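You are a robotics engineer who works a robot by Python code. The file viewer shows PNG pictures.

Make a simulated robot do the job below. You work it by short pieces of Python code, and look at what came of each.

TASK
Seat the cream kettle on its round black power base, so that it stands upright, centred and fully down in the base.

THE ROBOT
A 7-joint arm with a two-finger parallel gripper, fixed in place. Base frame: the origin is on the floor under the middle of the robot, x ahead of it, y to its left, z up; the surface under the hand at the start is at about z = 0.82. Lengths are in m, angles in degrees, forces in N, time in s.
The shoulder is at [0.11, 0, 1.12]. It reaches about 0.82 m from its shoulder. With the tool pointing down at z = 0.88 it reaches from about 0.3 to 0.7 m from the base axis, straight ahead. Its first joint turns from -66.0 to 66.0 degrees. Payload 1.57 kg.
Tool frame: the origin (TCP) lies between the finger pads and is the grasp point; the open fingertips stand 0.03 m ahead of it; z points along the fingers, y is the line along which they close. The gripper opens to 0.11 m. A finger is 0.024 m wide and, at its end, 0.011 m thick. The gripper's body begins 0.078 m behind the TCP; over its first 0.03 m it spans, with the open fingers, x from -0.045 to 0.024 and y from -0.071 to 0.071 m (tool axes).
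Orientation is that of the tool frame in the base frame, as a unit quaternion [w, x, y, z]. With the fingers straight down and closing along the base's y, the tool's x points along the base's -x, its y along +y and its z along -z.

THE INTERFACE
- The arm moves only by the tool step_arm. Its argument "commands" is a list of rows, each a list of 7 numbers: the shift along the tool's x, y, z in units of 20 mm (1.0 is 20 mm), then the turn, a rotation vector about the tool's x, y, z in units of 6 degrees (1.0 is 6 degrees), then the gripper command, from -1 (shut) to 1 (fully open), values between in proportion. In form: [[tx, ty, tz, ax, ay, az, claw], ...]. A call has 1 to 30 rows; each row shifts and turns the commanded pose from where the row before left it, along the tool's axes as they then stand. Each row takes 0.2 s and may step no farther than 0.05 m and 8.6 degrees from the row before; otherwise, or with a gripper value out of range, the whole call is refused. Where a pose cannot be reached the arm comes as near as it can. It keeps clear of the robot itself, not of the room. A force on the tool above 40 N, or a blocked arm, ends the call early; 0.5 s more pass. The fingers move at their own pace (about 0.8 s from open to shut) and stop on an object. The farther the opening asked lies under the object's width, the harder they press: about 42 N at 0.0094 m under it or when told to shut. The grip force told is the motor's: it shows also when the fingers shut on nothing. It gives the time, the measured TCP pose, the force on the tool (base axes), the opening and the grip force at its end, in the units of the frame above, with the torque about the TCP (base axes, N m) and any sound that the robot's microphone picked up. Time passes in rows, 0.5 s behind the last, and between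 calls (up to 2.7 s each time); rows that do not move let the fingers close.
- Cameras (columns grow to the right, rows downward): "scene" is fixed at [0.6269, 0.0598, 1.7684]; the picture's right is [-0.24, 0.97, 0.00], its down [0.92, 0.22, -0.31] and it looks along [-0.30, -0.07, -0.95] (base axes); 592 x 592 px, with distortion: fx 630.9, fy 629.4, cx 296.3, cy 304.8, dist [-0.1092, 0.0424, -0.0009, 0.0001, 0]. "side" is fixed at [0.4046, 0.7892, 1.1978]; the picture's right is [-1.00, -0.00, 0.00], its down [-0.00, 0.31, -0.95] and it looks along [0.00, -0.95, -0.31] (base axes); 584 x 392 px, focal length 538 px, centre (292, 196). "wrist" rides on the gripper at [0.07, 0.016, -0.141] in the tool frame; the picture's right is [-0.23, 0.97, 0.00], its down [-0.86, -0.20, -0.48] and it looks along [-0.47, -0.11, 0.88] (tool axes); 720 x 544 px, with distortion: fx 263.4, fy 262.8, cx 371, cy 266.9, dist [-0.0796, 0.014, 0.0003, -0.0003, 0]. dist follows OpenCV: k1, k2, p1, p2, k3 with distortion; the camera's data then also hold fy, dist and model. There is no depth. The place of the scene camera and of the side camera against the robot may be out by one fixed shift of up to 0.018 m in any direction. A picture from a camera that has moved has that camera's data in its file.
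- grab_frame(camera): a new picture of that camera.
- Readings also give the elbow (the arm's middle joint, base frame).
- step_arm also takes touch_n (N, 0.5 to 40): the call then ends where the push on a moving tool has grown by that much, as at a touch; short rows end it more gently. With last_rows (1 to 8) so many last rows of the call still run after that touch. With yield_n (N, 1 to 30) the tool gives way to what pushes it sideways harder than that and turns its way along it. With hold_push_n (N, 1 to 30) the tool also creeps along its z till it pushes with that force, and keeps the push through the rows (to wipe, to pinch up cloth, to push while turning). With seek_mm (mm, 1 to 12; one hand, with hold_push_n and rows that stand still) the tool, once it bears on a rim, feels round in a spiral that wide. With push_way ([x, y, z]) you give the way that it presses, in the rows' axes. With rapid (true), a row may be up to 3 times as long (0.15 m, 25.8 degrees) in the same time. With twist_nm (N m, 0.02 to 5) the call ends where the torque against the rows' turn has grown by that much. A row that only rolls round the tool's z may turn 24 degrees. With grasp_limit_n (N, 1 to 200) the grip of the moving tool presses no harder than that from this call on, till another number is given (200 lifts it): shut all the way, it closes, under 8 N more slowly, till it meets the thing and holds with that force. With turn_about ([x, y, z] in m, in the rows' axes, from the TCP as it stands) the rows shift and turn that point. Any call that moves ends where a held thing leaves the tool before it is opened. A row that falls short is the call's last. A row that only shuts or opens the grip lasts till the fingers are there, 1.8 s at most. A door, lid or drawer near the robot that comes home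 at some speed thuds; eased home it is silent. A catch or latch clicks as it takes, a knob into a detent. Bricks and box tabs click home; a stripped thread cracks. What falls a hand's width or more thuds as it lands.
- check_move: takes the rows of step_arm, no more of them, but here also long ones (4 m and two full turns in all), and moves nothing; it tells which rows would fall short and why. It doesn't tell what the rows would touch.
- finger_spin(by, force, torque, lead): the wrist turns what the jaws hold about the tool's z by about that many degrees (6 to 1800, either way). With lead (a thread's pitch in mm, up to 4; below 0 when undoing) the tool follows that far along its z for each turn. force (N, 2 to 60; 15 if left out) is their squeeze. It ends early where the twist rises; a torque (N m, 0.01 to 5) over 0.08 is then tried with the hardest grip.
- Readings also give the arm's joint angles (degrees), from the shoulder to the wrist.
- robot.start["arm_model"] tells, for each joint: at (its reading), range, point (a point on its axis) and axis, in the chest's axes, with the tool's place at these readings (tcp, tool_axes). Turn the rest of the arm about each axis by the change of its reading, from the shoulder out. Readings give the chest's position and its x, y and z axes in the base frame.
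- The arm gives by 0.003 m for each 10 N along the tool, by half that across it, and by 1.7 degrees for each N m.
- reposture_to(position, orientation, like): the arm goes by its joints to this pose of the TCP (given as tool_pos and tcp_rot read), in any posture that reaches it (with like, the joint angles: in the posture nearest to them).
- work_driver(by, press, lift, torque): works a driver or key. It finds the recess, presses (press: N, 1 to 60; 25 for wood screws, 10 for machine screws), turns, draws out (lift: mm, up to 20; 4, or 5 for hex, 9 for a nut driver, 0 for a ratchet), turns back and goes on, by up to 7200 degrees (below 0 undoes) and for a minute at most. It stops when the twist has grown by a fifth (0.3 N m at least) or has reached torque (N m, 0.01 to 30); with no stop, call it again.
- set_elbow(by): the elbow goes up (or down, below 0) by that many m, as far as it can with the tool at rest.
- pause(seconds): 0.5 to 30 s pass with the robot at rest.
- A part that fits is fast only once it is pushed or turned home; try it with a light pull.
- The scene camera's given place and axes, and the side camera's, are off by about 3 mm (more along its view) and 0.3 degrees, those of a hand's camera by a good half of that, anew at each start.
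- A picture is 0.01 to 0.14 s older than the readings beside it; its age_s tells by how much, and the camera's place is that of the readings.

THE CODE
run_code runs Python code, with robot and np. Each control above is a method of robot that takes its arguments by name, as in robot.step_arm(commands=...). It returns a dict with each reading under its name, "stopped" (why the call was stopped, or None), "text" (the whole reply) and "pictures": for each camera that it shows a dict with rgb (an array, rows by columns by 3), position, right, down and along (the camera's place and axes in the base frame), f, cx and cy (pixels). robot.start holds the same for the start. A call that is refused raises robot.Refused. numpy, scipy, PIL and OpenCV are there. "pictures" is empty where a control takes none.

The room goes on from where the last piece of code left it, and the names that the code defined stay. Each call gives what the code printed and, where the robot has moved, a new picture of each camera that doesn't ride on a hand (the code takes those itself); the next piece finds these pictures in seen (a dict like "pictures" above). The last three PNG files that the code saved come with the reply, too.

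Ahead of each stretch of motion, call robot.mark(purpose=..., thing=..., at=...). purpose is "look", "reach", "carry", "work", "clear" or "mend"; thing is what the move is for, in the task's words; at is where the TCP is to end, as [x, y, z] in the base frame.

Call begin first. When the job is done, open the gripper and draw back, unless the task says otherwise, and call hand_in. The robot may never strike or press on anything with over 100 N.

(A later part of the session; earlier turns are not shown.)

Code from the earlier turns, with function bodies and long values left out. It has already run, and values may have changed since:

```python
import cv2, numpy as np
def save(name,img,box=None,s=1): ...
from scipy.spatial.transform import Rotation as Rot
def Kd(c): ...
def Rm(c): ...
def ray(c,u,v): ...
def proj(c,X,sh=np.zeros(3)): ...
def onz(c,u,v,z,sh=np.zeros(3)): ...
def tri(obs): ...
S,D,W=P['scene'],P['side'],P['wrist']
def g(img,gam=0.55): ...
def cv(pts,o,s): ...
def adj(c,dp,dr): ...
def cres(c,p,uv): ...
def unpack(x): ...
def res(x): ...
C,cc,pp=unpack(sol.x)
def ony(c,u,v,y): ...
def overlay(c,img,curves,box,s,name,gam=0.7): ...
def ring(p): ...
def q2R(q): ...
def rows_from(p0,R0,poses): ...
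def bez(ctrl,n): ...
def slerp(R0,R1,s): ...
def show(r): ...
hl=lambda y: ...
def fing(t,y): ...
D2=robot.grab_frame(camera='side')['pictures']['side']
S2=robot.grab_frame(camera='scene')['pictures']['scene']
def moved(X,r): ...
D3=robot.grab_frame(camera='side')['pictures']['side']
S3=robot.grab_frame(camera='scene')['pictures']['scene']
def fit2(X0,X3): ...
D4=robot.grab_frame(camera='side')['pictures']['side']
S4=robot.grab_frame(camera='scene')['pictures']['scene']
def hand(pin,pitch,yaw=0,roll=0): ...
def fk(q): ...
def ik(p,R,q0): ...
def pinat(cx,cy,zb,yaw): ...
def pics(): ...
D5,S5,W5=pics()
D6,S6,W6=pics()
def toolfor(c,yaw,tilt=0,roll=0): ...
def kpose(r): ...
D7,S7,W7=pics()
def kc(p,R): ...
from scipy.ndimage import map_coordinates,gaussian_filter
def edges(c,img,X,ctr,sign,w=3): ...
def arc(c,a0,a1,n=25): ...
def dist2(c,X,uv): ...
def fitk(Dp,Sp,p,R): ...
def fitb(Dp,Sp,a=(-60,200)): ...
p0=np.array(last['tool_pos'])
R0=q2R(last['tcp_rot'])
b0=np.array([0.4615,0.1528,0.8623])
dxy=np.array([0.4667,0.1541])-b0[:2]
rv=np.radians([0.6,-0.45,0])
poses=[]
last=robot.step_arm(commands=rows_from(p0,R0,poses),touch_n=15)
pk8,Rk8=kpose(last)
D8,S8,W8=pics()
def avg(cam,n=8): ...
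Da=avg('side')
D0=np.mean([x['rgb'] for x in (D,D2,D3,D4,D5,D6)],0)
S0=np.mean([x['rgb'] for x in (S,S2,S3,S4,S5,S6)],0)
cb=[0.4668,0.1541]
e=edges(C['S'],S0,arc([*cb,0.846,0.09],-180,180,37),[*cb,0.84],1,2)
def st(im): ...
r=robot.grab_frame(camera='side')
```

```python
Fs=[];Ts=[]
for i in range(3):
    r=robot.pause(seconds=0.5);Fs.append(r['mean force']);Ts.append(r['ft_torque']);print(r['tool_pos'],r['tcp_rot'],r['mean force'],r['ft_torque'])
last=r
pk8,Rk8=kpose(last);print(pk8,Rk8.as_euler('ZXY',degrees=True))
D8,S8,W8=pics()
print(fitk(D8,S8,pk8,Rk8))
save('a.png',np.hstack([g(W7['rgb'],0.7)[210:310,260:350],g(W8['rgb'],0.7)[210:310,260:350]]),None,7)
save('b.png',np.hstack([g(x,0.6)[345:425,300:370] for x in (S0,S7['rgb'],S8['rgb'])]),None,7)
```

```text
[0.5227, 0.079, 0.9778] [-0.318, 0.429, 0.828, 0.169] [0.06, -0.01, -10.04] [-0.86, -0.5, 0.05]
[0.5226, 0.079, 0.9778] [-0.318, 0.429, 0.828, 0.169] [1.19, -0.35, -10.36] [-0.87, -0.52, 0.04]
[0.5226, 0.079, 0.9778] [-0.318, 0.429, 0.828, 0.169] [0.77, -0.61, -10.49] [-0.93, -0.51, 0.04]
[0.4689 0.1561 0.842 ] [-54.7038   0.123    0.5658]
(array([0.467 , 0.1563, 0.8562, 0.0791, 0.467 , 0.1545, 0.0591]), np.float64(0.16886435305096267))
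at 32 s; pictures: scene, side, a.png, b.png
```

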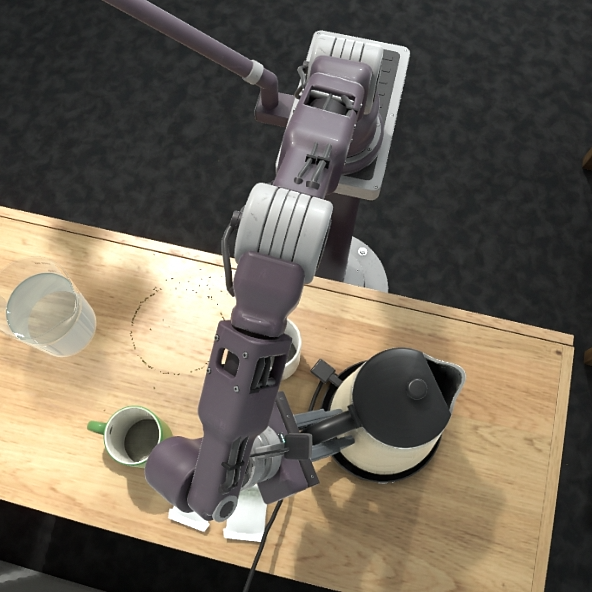

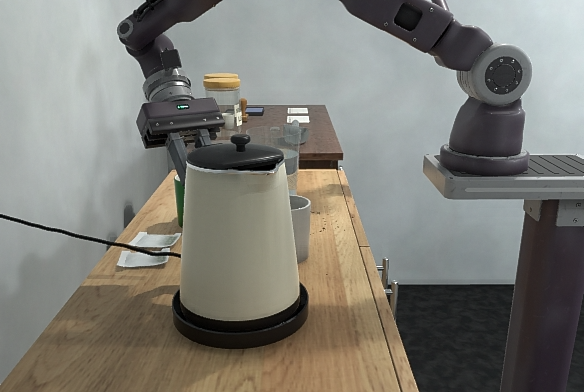

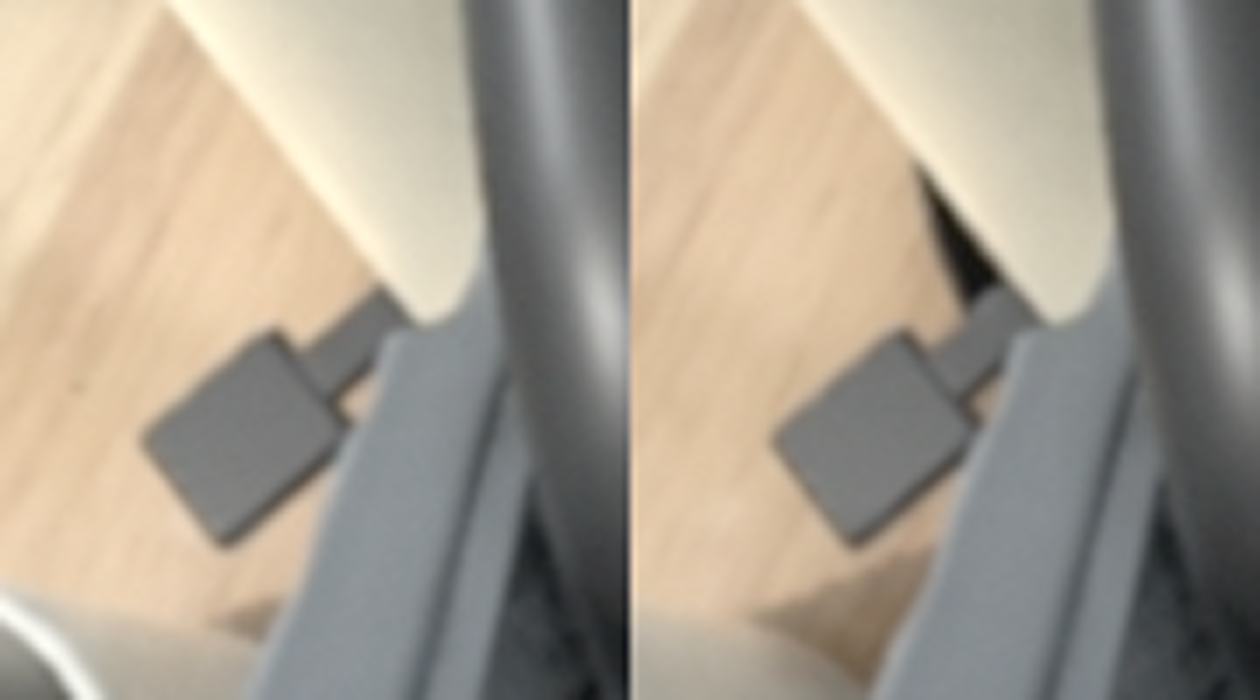

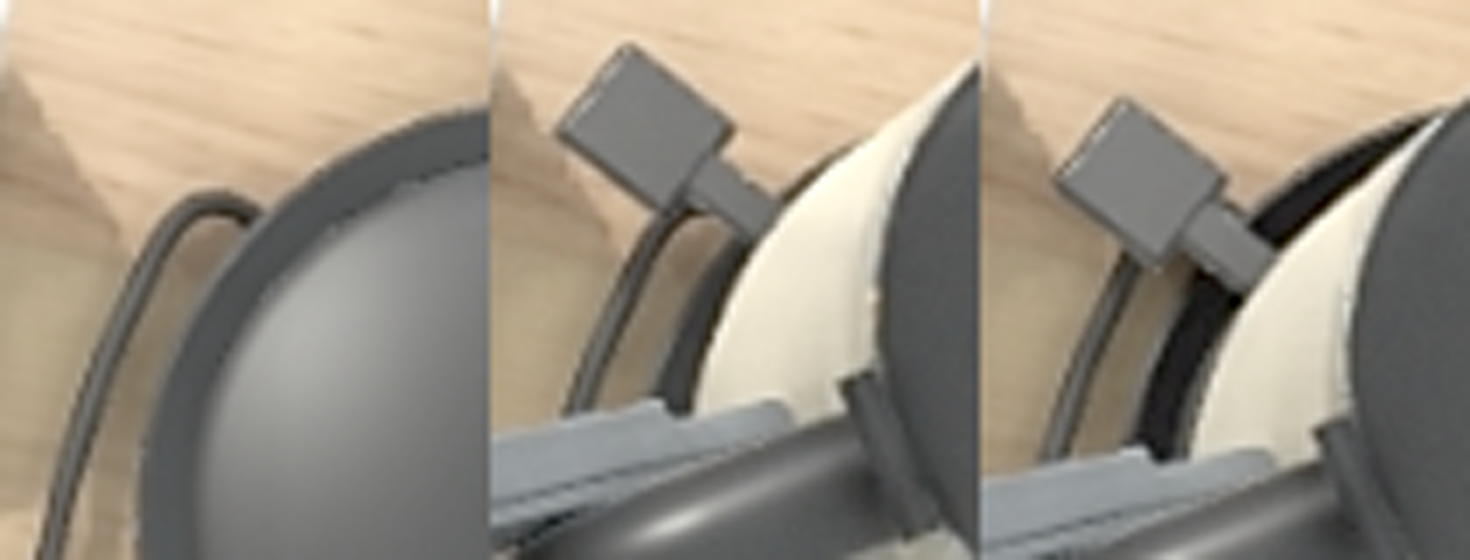

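```python
Sa=avg('scene');Da=avg('side')
# plane sweep over table patches between cameras
def ortho(c,img,xs,ys,z):
    X,Y=np.meshgrid(xs,ys);q=proj(c,np.c_[X.ravel(),Y.ravel(),np.full(X.size,z)])
    return map_coordinates(np.log(img.astype(float).mean(2)+5),[q[:,1],q[:,0]],order=1).reshape(X.shape)
def hp(a): return gaussian_filter(a,1.5)-gaussian_filter(a,8)
def sweep(c1,i1,c2,i2,x,y):
    xs=np.arange(*x,0.001);ys=np.arange(*y,0.001);zs=np.arange(0.805,0.84,0.001);o=[]
    for z in zs:
        o.append(np.corrcoef(hp(ortho(c1,i1,xs,ys,z)).ravel(),hp(ortho(c2,i2,xs,ys,z)).ravel())[0,1])
    return round(zs[np.argmax(o)],3),round(max(o),2),round(min(o),2)
print('specks',sweep(C['S'],Sa,C['D'],Da,(0.31,0.37),(-0.24,-0.12)))
print('seam',sweep(C['S'],S0,C['D'],D0,(0.281,0.297),(-0.08,-0.02)))
print('grain',sweep(C['S'],S0,C['D'],D0,(0.31,0.365),(0.03,0.28)))
print('grain2',sweep(C['S'],S0,C['D'],D0,(0.575,0.68),(0.08,0.28)))
print('grain3',sweep(C['S'],S0,C['D'],D0,(0.33,0.66),(0.255,0.30)))
print('shadow',sweep(C['S'],Sa,C['D'],Da,(0.575,0.68),(0.08,0.28)))
save('a.png',g(D6['rgb'],0.6),(235,175,355,245),9)
save('b.png',g(D5['rgb'],0.6),(215,175,335,245),9)
save('c.png',g(D['rgb'],0.6),(235,185,355,255),9)
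```

```text
specks (np.float64(0.823), np.float64(0.23), np.float64(-0.07))
seam (np.float64(0.819), np.float64(0.97), np.float64(-0.23))
grain (np.float64(0.823), np.float64(0.98), np.float64(0.26))
grain2 (np.float64(0.822), np.float64(0.96), np.float64(-0.13))
grain3 (np.float64(0.823), np.float64(0.97), np.float64(-0.0))
shadow (np.float64(0.822), np.float64(0.85), np.float64(-0.22))
at 32 s; pictures: a.png, b.png, c.png
```

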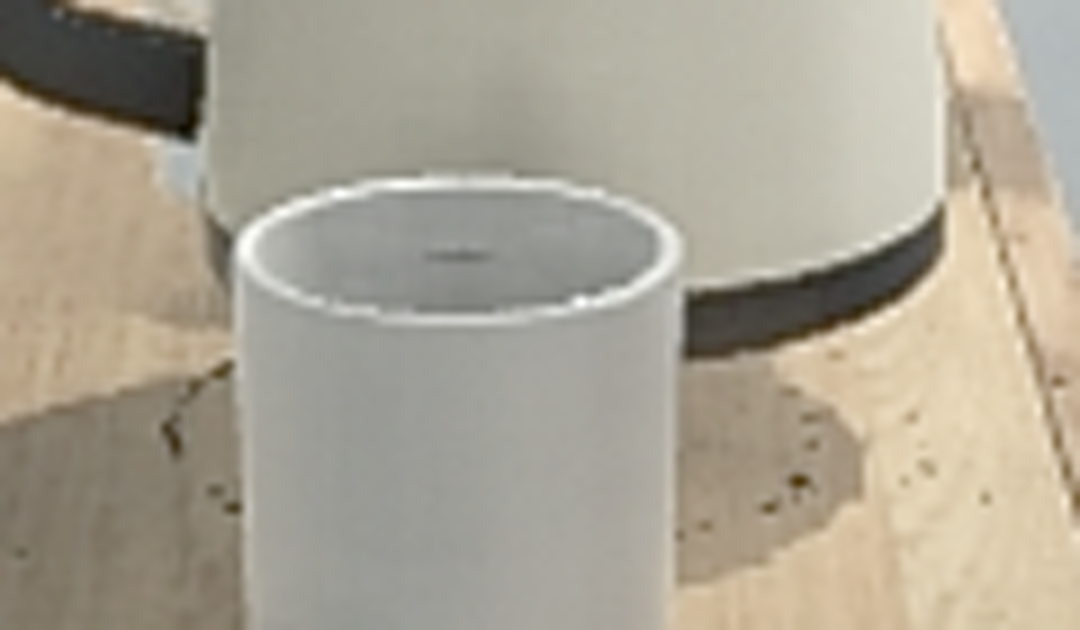

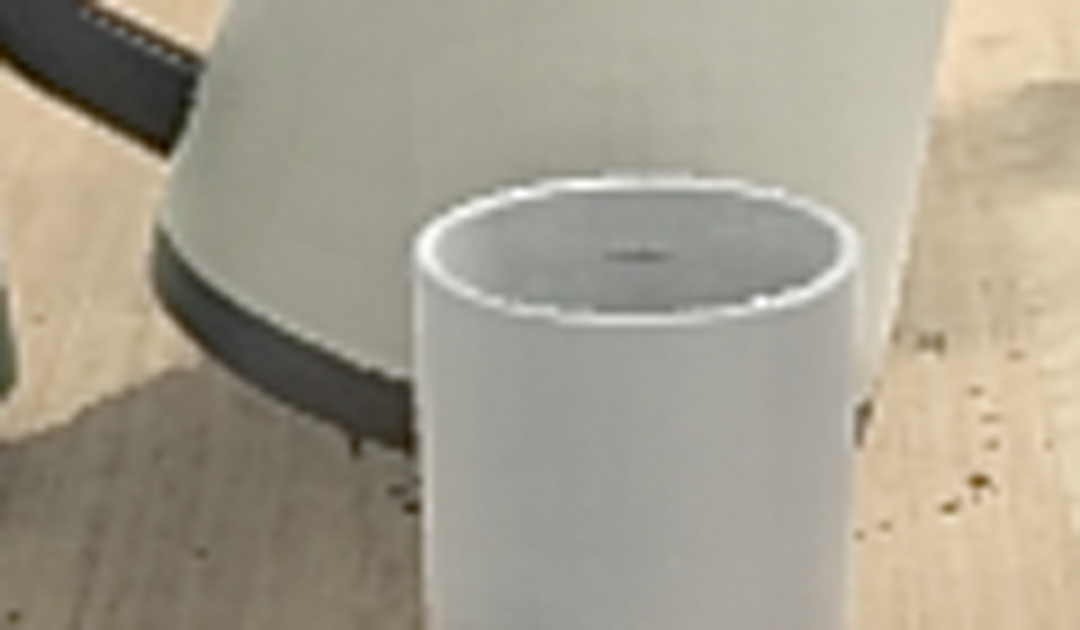

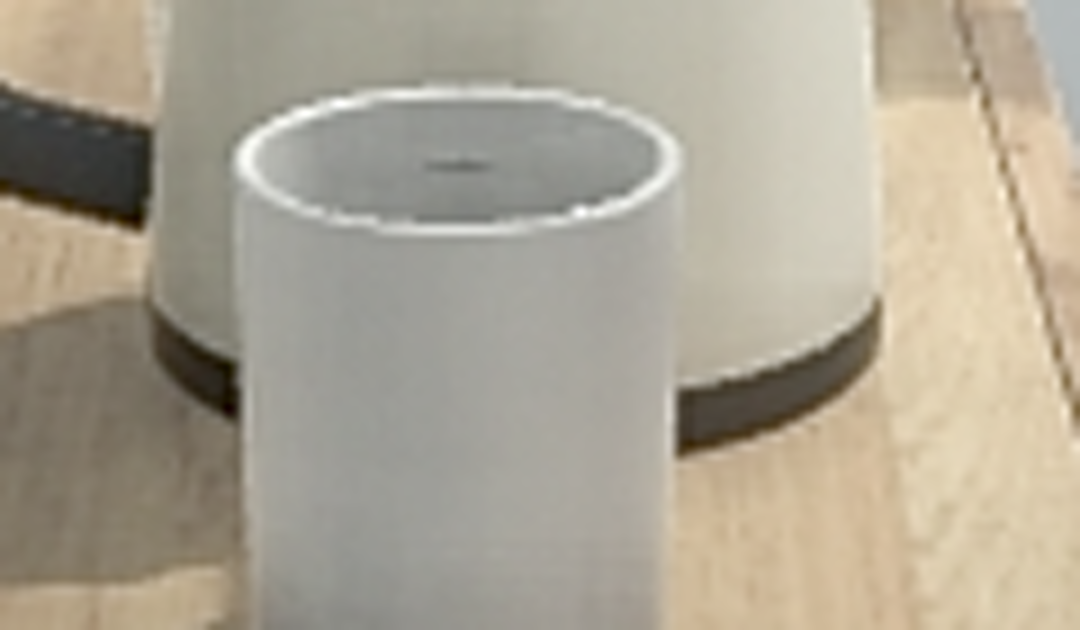

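```python
p0=np.array(last['tool_pos']);R0=q2R(last['tcp_rot'])
b0=np.array([0.467,0.1564,0.840]);dxy=np.array([0.4668,0.1543])-b0[:2]
rv=np.radians([-0.5,0,0])
poses=[]
for f_,z in [(0.6,0.8402),(1,0.840),(1,0.8385),(1,0.837),(1,0.8357),(1,0.835)]:
    dR=Rot.from_rotvec(rv*f_);b=np.r_[b0[:2]+dxy*f_,z]
    poses.append((b+dR.apply(p0-b0),dR*R0,-1))
robot.mark(purpose='carry',thing='cream kettle',at=poses[-1][0].tolist())
last=robot.step_arm(commands=rows_from(p0,R0,poses));show(last)
pk9,Rk9=kpose(last);print(pk9,Rk9.as_euler('ZXY',degrees=True))
D9,S9,W9=pics()
print(fitk(D9,S9,pk9,Rk9),fitb(D9,S9,(-35,60)))
save('a.png',g(D9['rgb']),(160,255,320,360),7)
overlay(C['S'],S9['rgb'],[ring(cc['base_out'])],(260,320,490,540),5,'b.png')
save('c.png',np.hstack([g(W7['rgb'],0.7)[210:310,260:350],g(W9['rgb'],0.7)[210:310,260:350]]),None,7)
```

```text
t: 33.4
tool_pos: [0.5217, 0.0786, 0.9778]
tcp_rot: [-0.319, 0.43, 0.829, 0.165]
force: [-0.7, -2.2, 6.2]
ft_torque: [-0.73, -0.29, -0.02]
finger_gap: 0.0238
gripper_force: 42.1
joint angles: [-0.5, 57.3, -4.5, 64.6, 35.6, 88.4, 41.1]
elbow: [0.4074, 0.0033, 1.2793]
joints allow a turn about the tool's z of: [140.0, -290.0]
chest position: [0.1106, -0.0007, 1.1187]
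chest axes: [[1.0, 0.0, 0.0001], [0.0, 1.0, 0.0], [-0.0001, 0.0, 1.0]]
[0.4671 0.1547 0.8418] [-54.5847  -0.3242   0.4097]
(array([0.4666, 0.1541, 0.8558, 0.0792, 0.4672, 0.1535, 0.0591]), np.float64(0.17815698345056596)) (array([0.4665, 0.1545, 0.8239, 0.0891]), np.float64(0.3166113453480601))
at 33 s; pictures: scene, side, a.png, b.png, c.png
```

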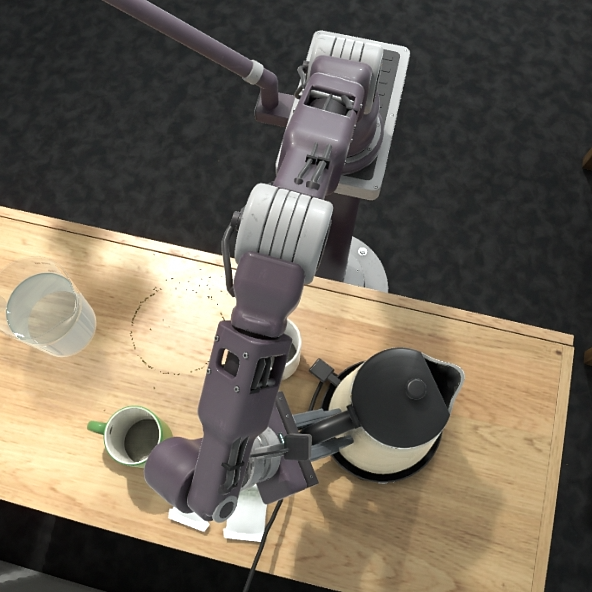

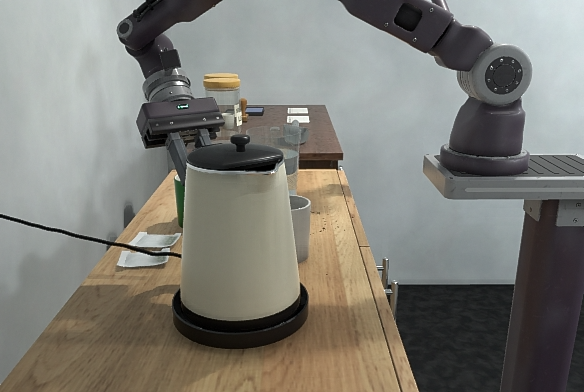

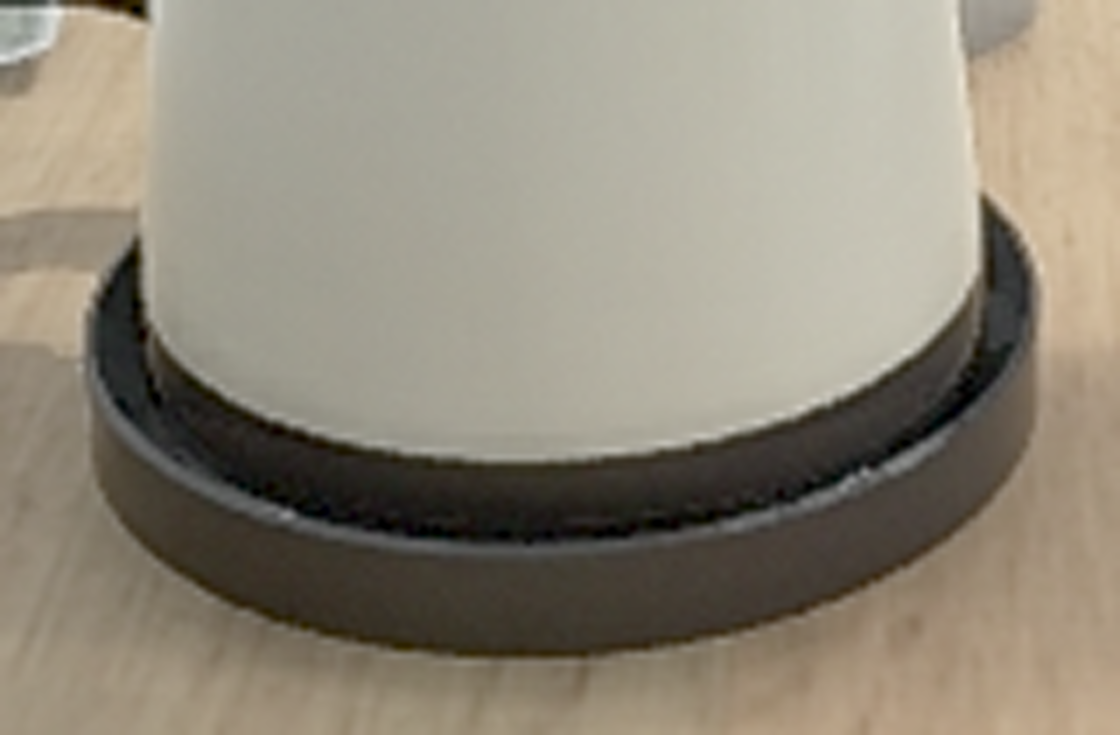

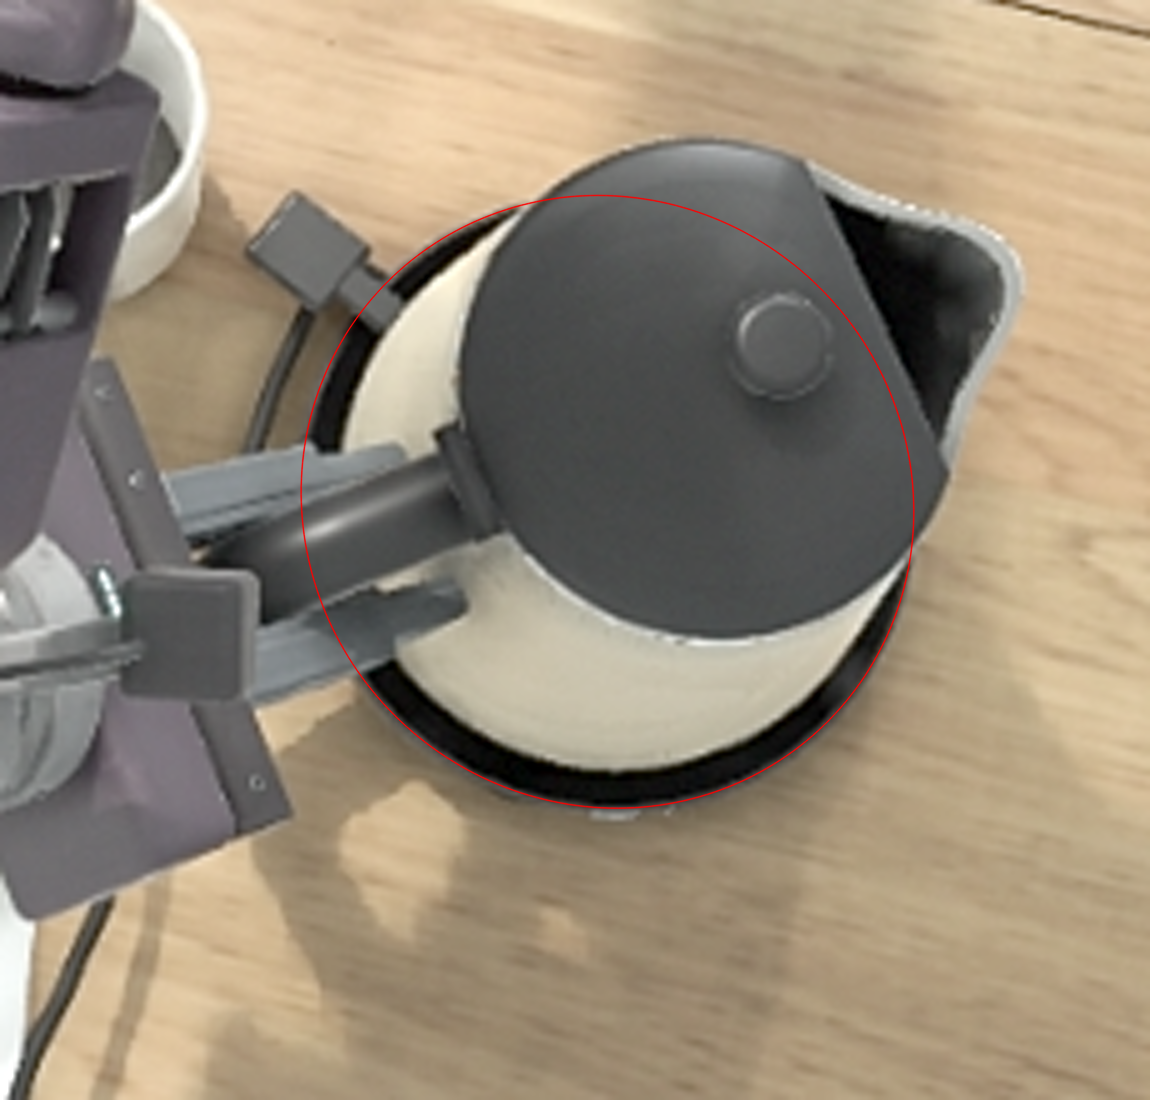

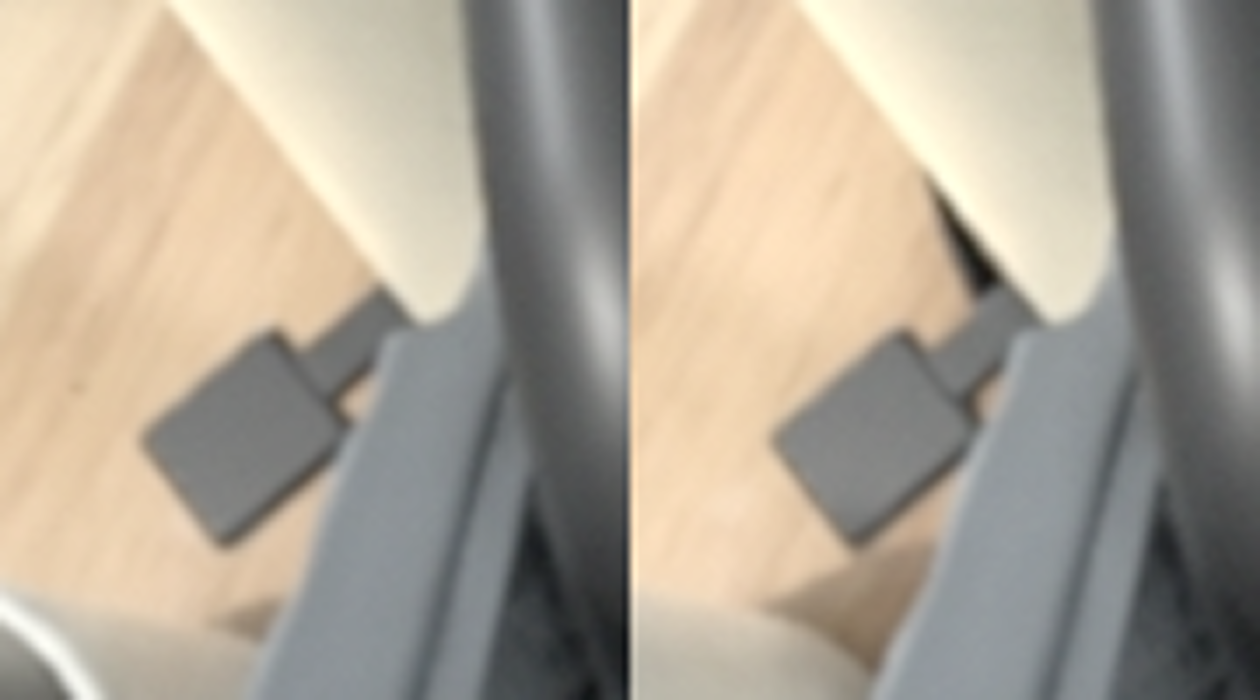

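```python
p0=np.array(last['tool_pos']);R0=q2R(last['tcp_rot'])
p1=p0+[0,0,0.0012];back=R0.apply([0,0,-1.])
end=p1+back*0.115+[0,0,0.015]
ps,s=bez([p1,p1+back*0.07,end],8)
poses=[(p1,R0,-1),(p1,R0,0.3)]+[(p,R0,0.3+0.7*si) for p,si in zip(ps,s)]
rows=rows_from(p0,R0,poses);rows[1][:6]=[0]*6
chk=robot.check_move(commands=rows)['text'];print(chk)
if 'every row' in chk:
    robot.mark(purpose='clear',thing='cream kettle',at=end.tolist())
    last=robot.step_arm(commands=rows);show(last)
    DA,SA,WA=pics()
    print(fitk(DA,SA,pk9,Rk9),fitb(DA,SA,(-35,60)))
    save('a.png',g(DA['rgb'],0.7),(100,30,340,360),3.5)
    save('b.png',np.hstack([S2['rgb'],SA['rgb']])[180:],None,1.5)
    save('c.png',g(WA['rgb'],0.7),None,1.5)
```

```text
every row is in reach
t: 36.6
tool_pos: [0.5623, 0.015, 1.0749]
tcp_rot: [-0.313, 0.43, 0.83, 0.167]
force: [0.5, 0.1, 0.5]
ft_torque: [-0.02, 0.03, 0.0]
finger_gap: 0.1083
gripper_force: 0.1
joint angles: [7.9, 61.8, 0.2, 29.4, 32.9, 115.7, 54.2]
elbow: [0.4174, -0.0438, 1.258]
joints allow a turn about the tool's z of: [110.0, -240.0]
chest position: [0.1107, -0.0007, 1.1187]
chest axes: [[1.0, 0.0, 0.0], [0.0, 1.0, 0.0], [0.0, 0.0, 1.0]]
(array([0.4656, 0.1552, 0.8553, 0.0792, 0.4657, 0.1552, 0.0592]), np.float64(0.1623844579246252)) (array([0.4665, 0.1545, 0.8239, 0.0891]), np.float64(0.31985121851418))
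at 37 s; pictures: scene, side, a.png, b.png, c.png
```

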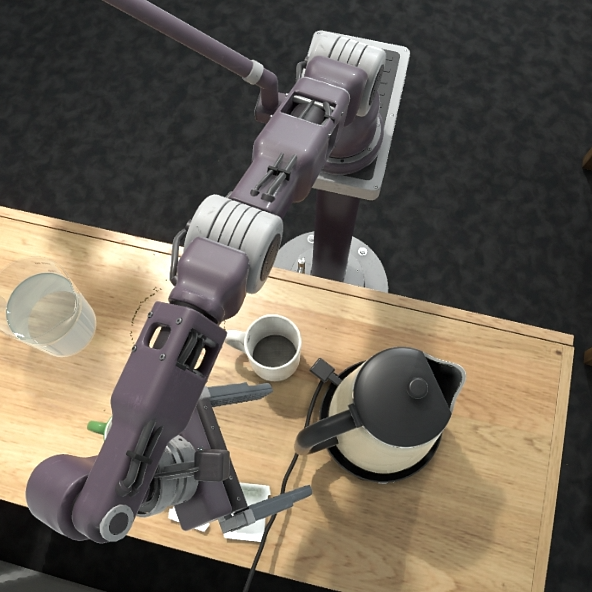

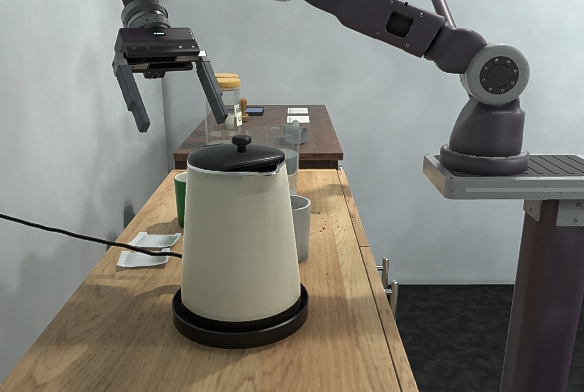

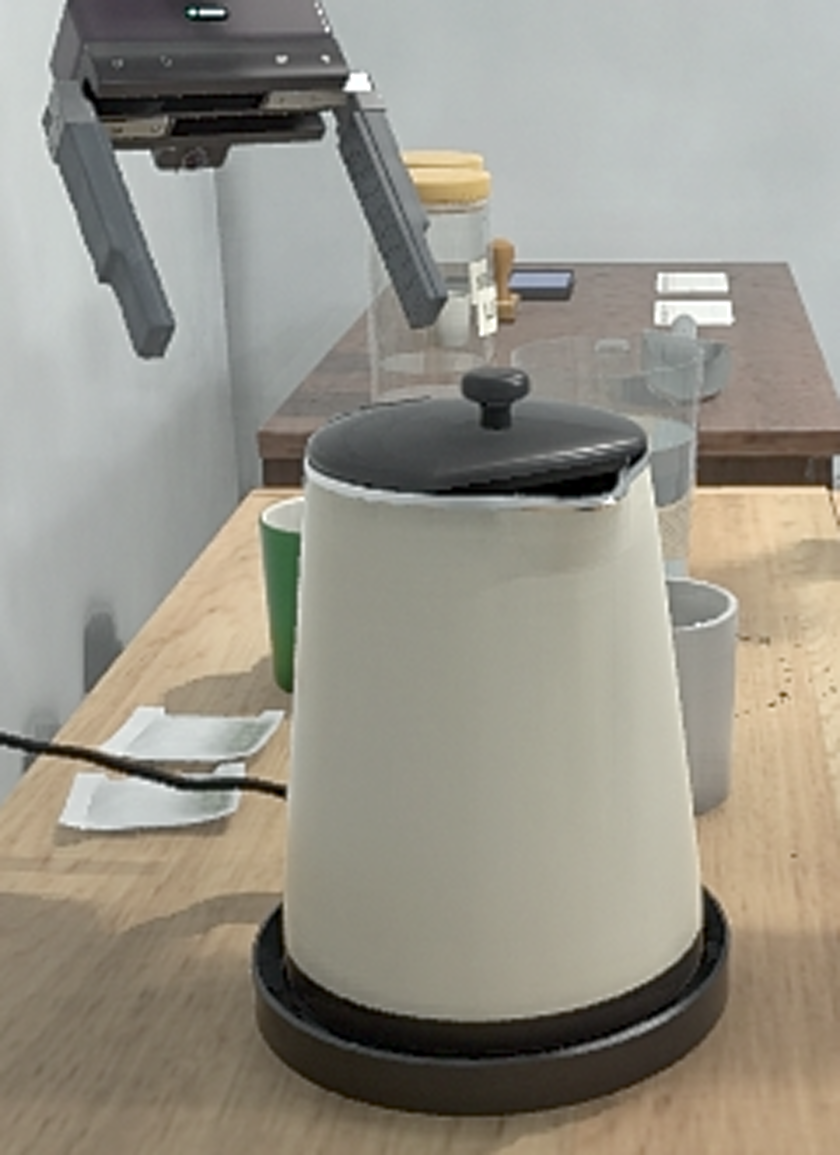

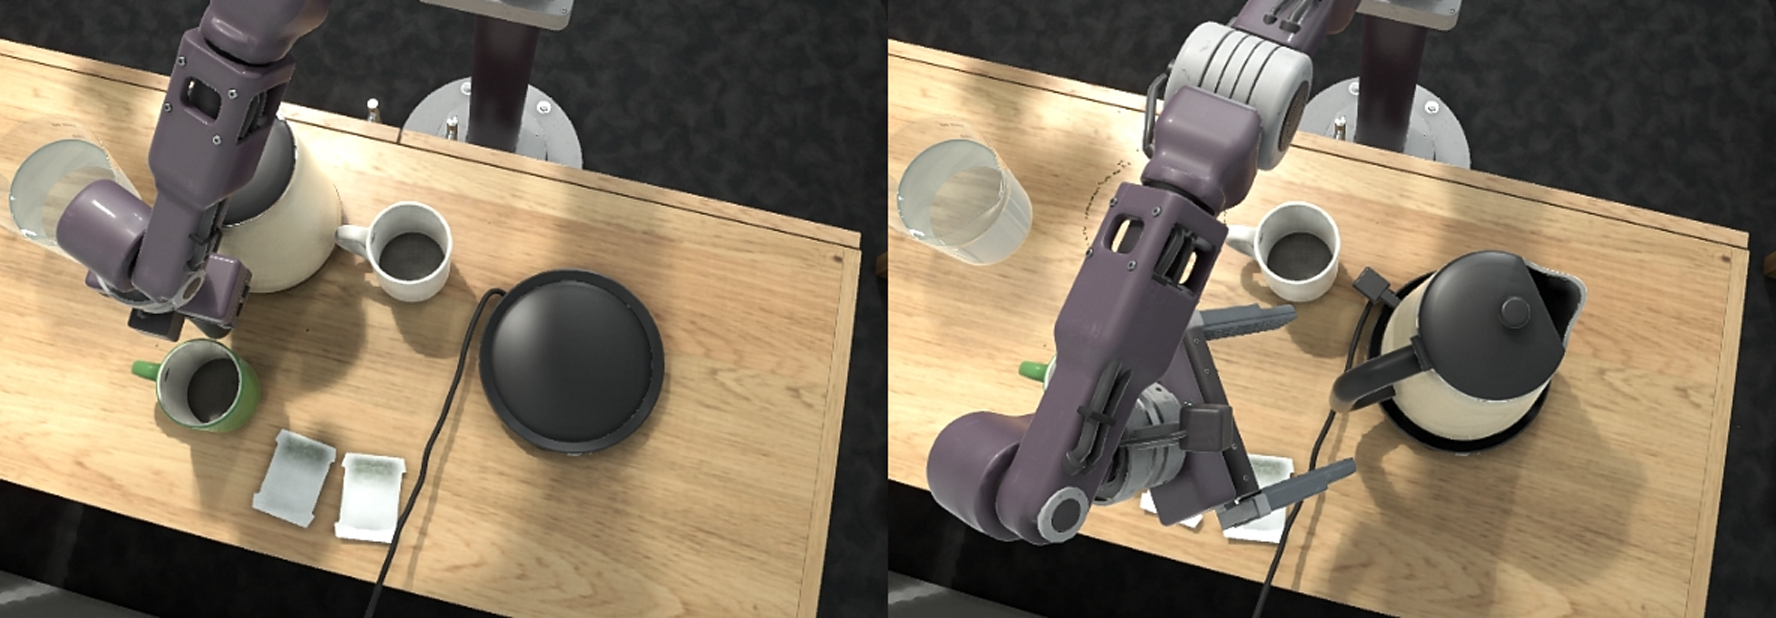

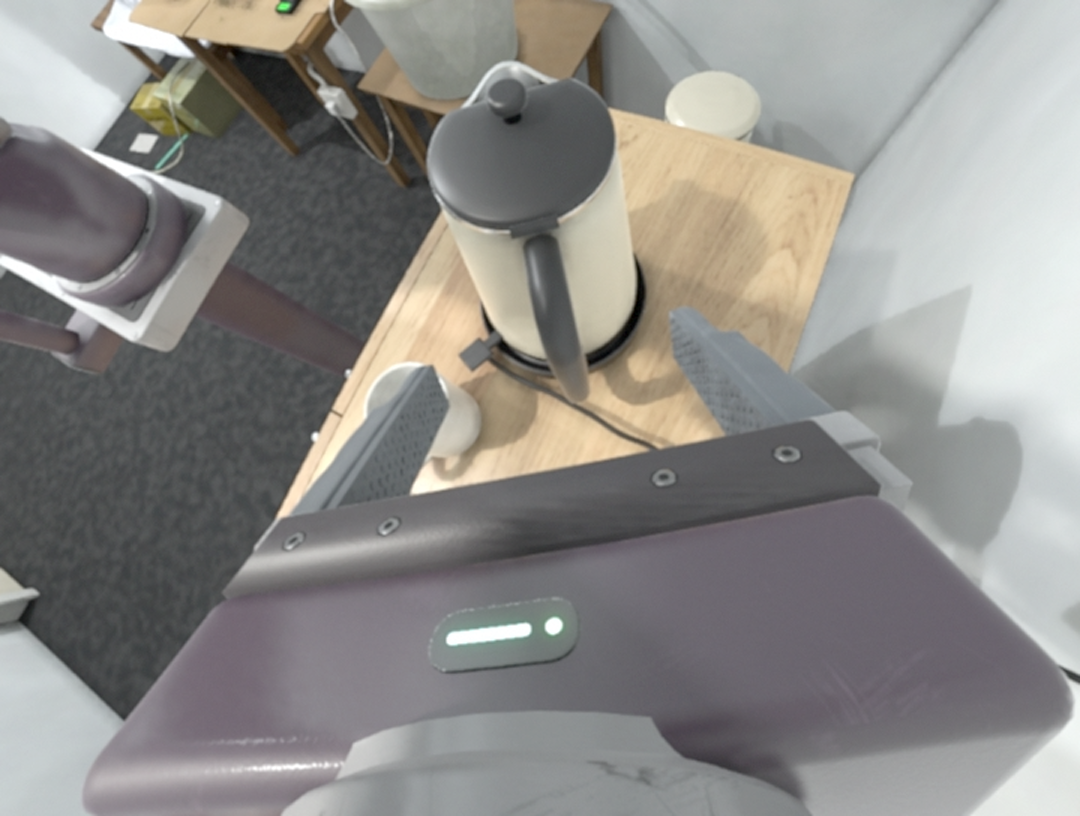

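Request:
hand_in()

```text
Handed in.
```

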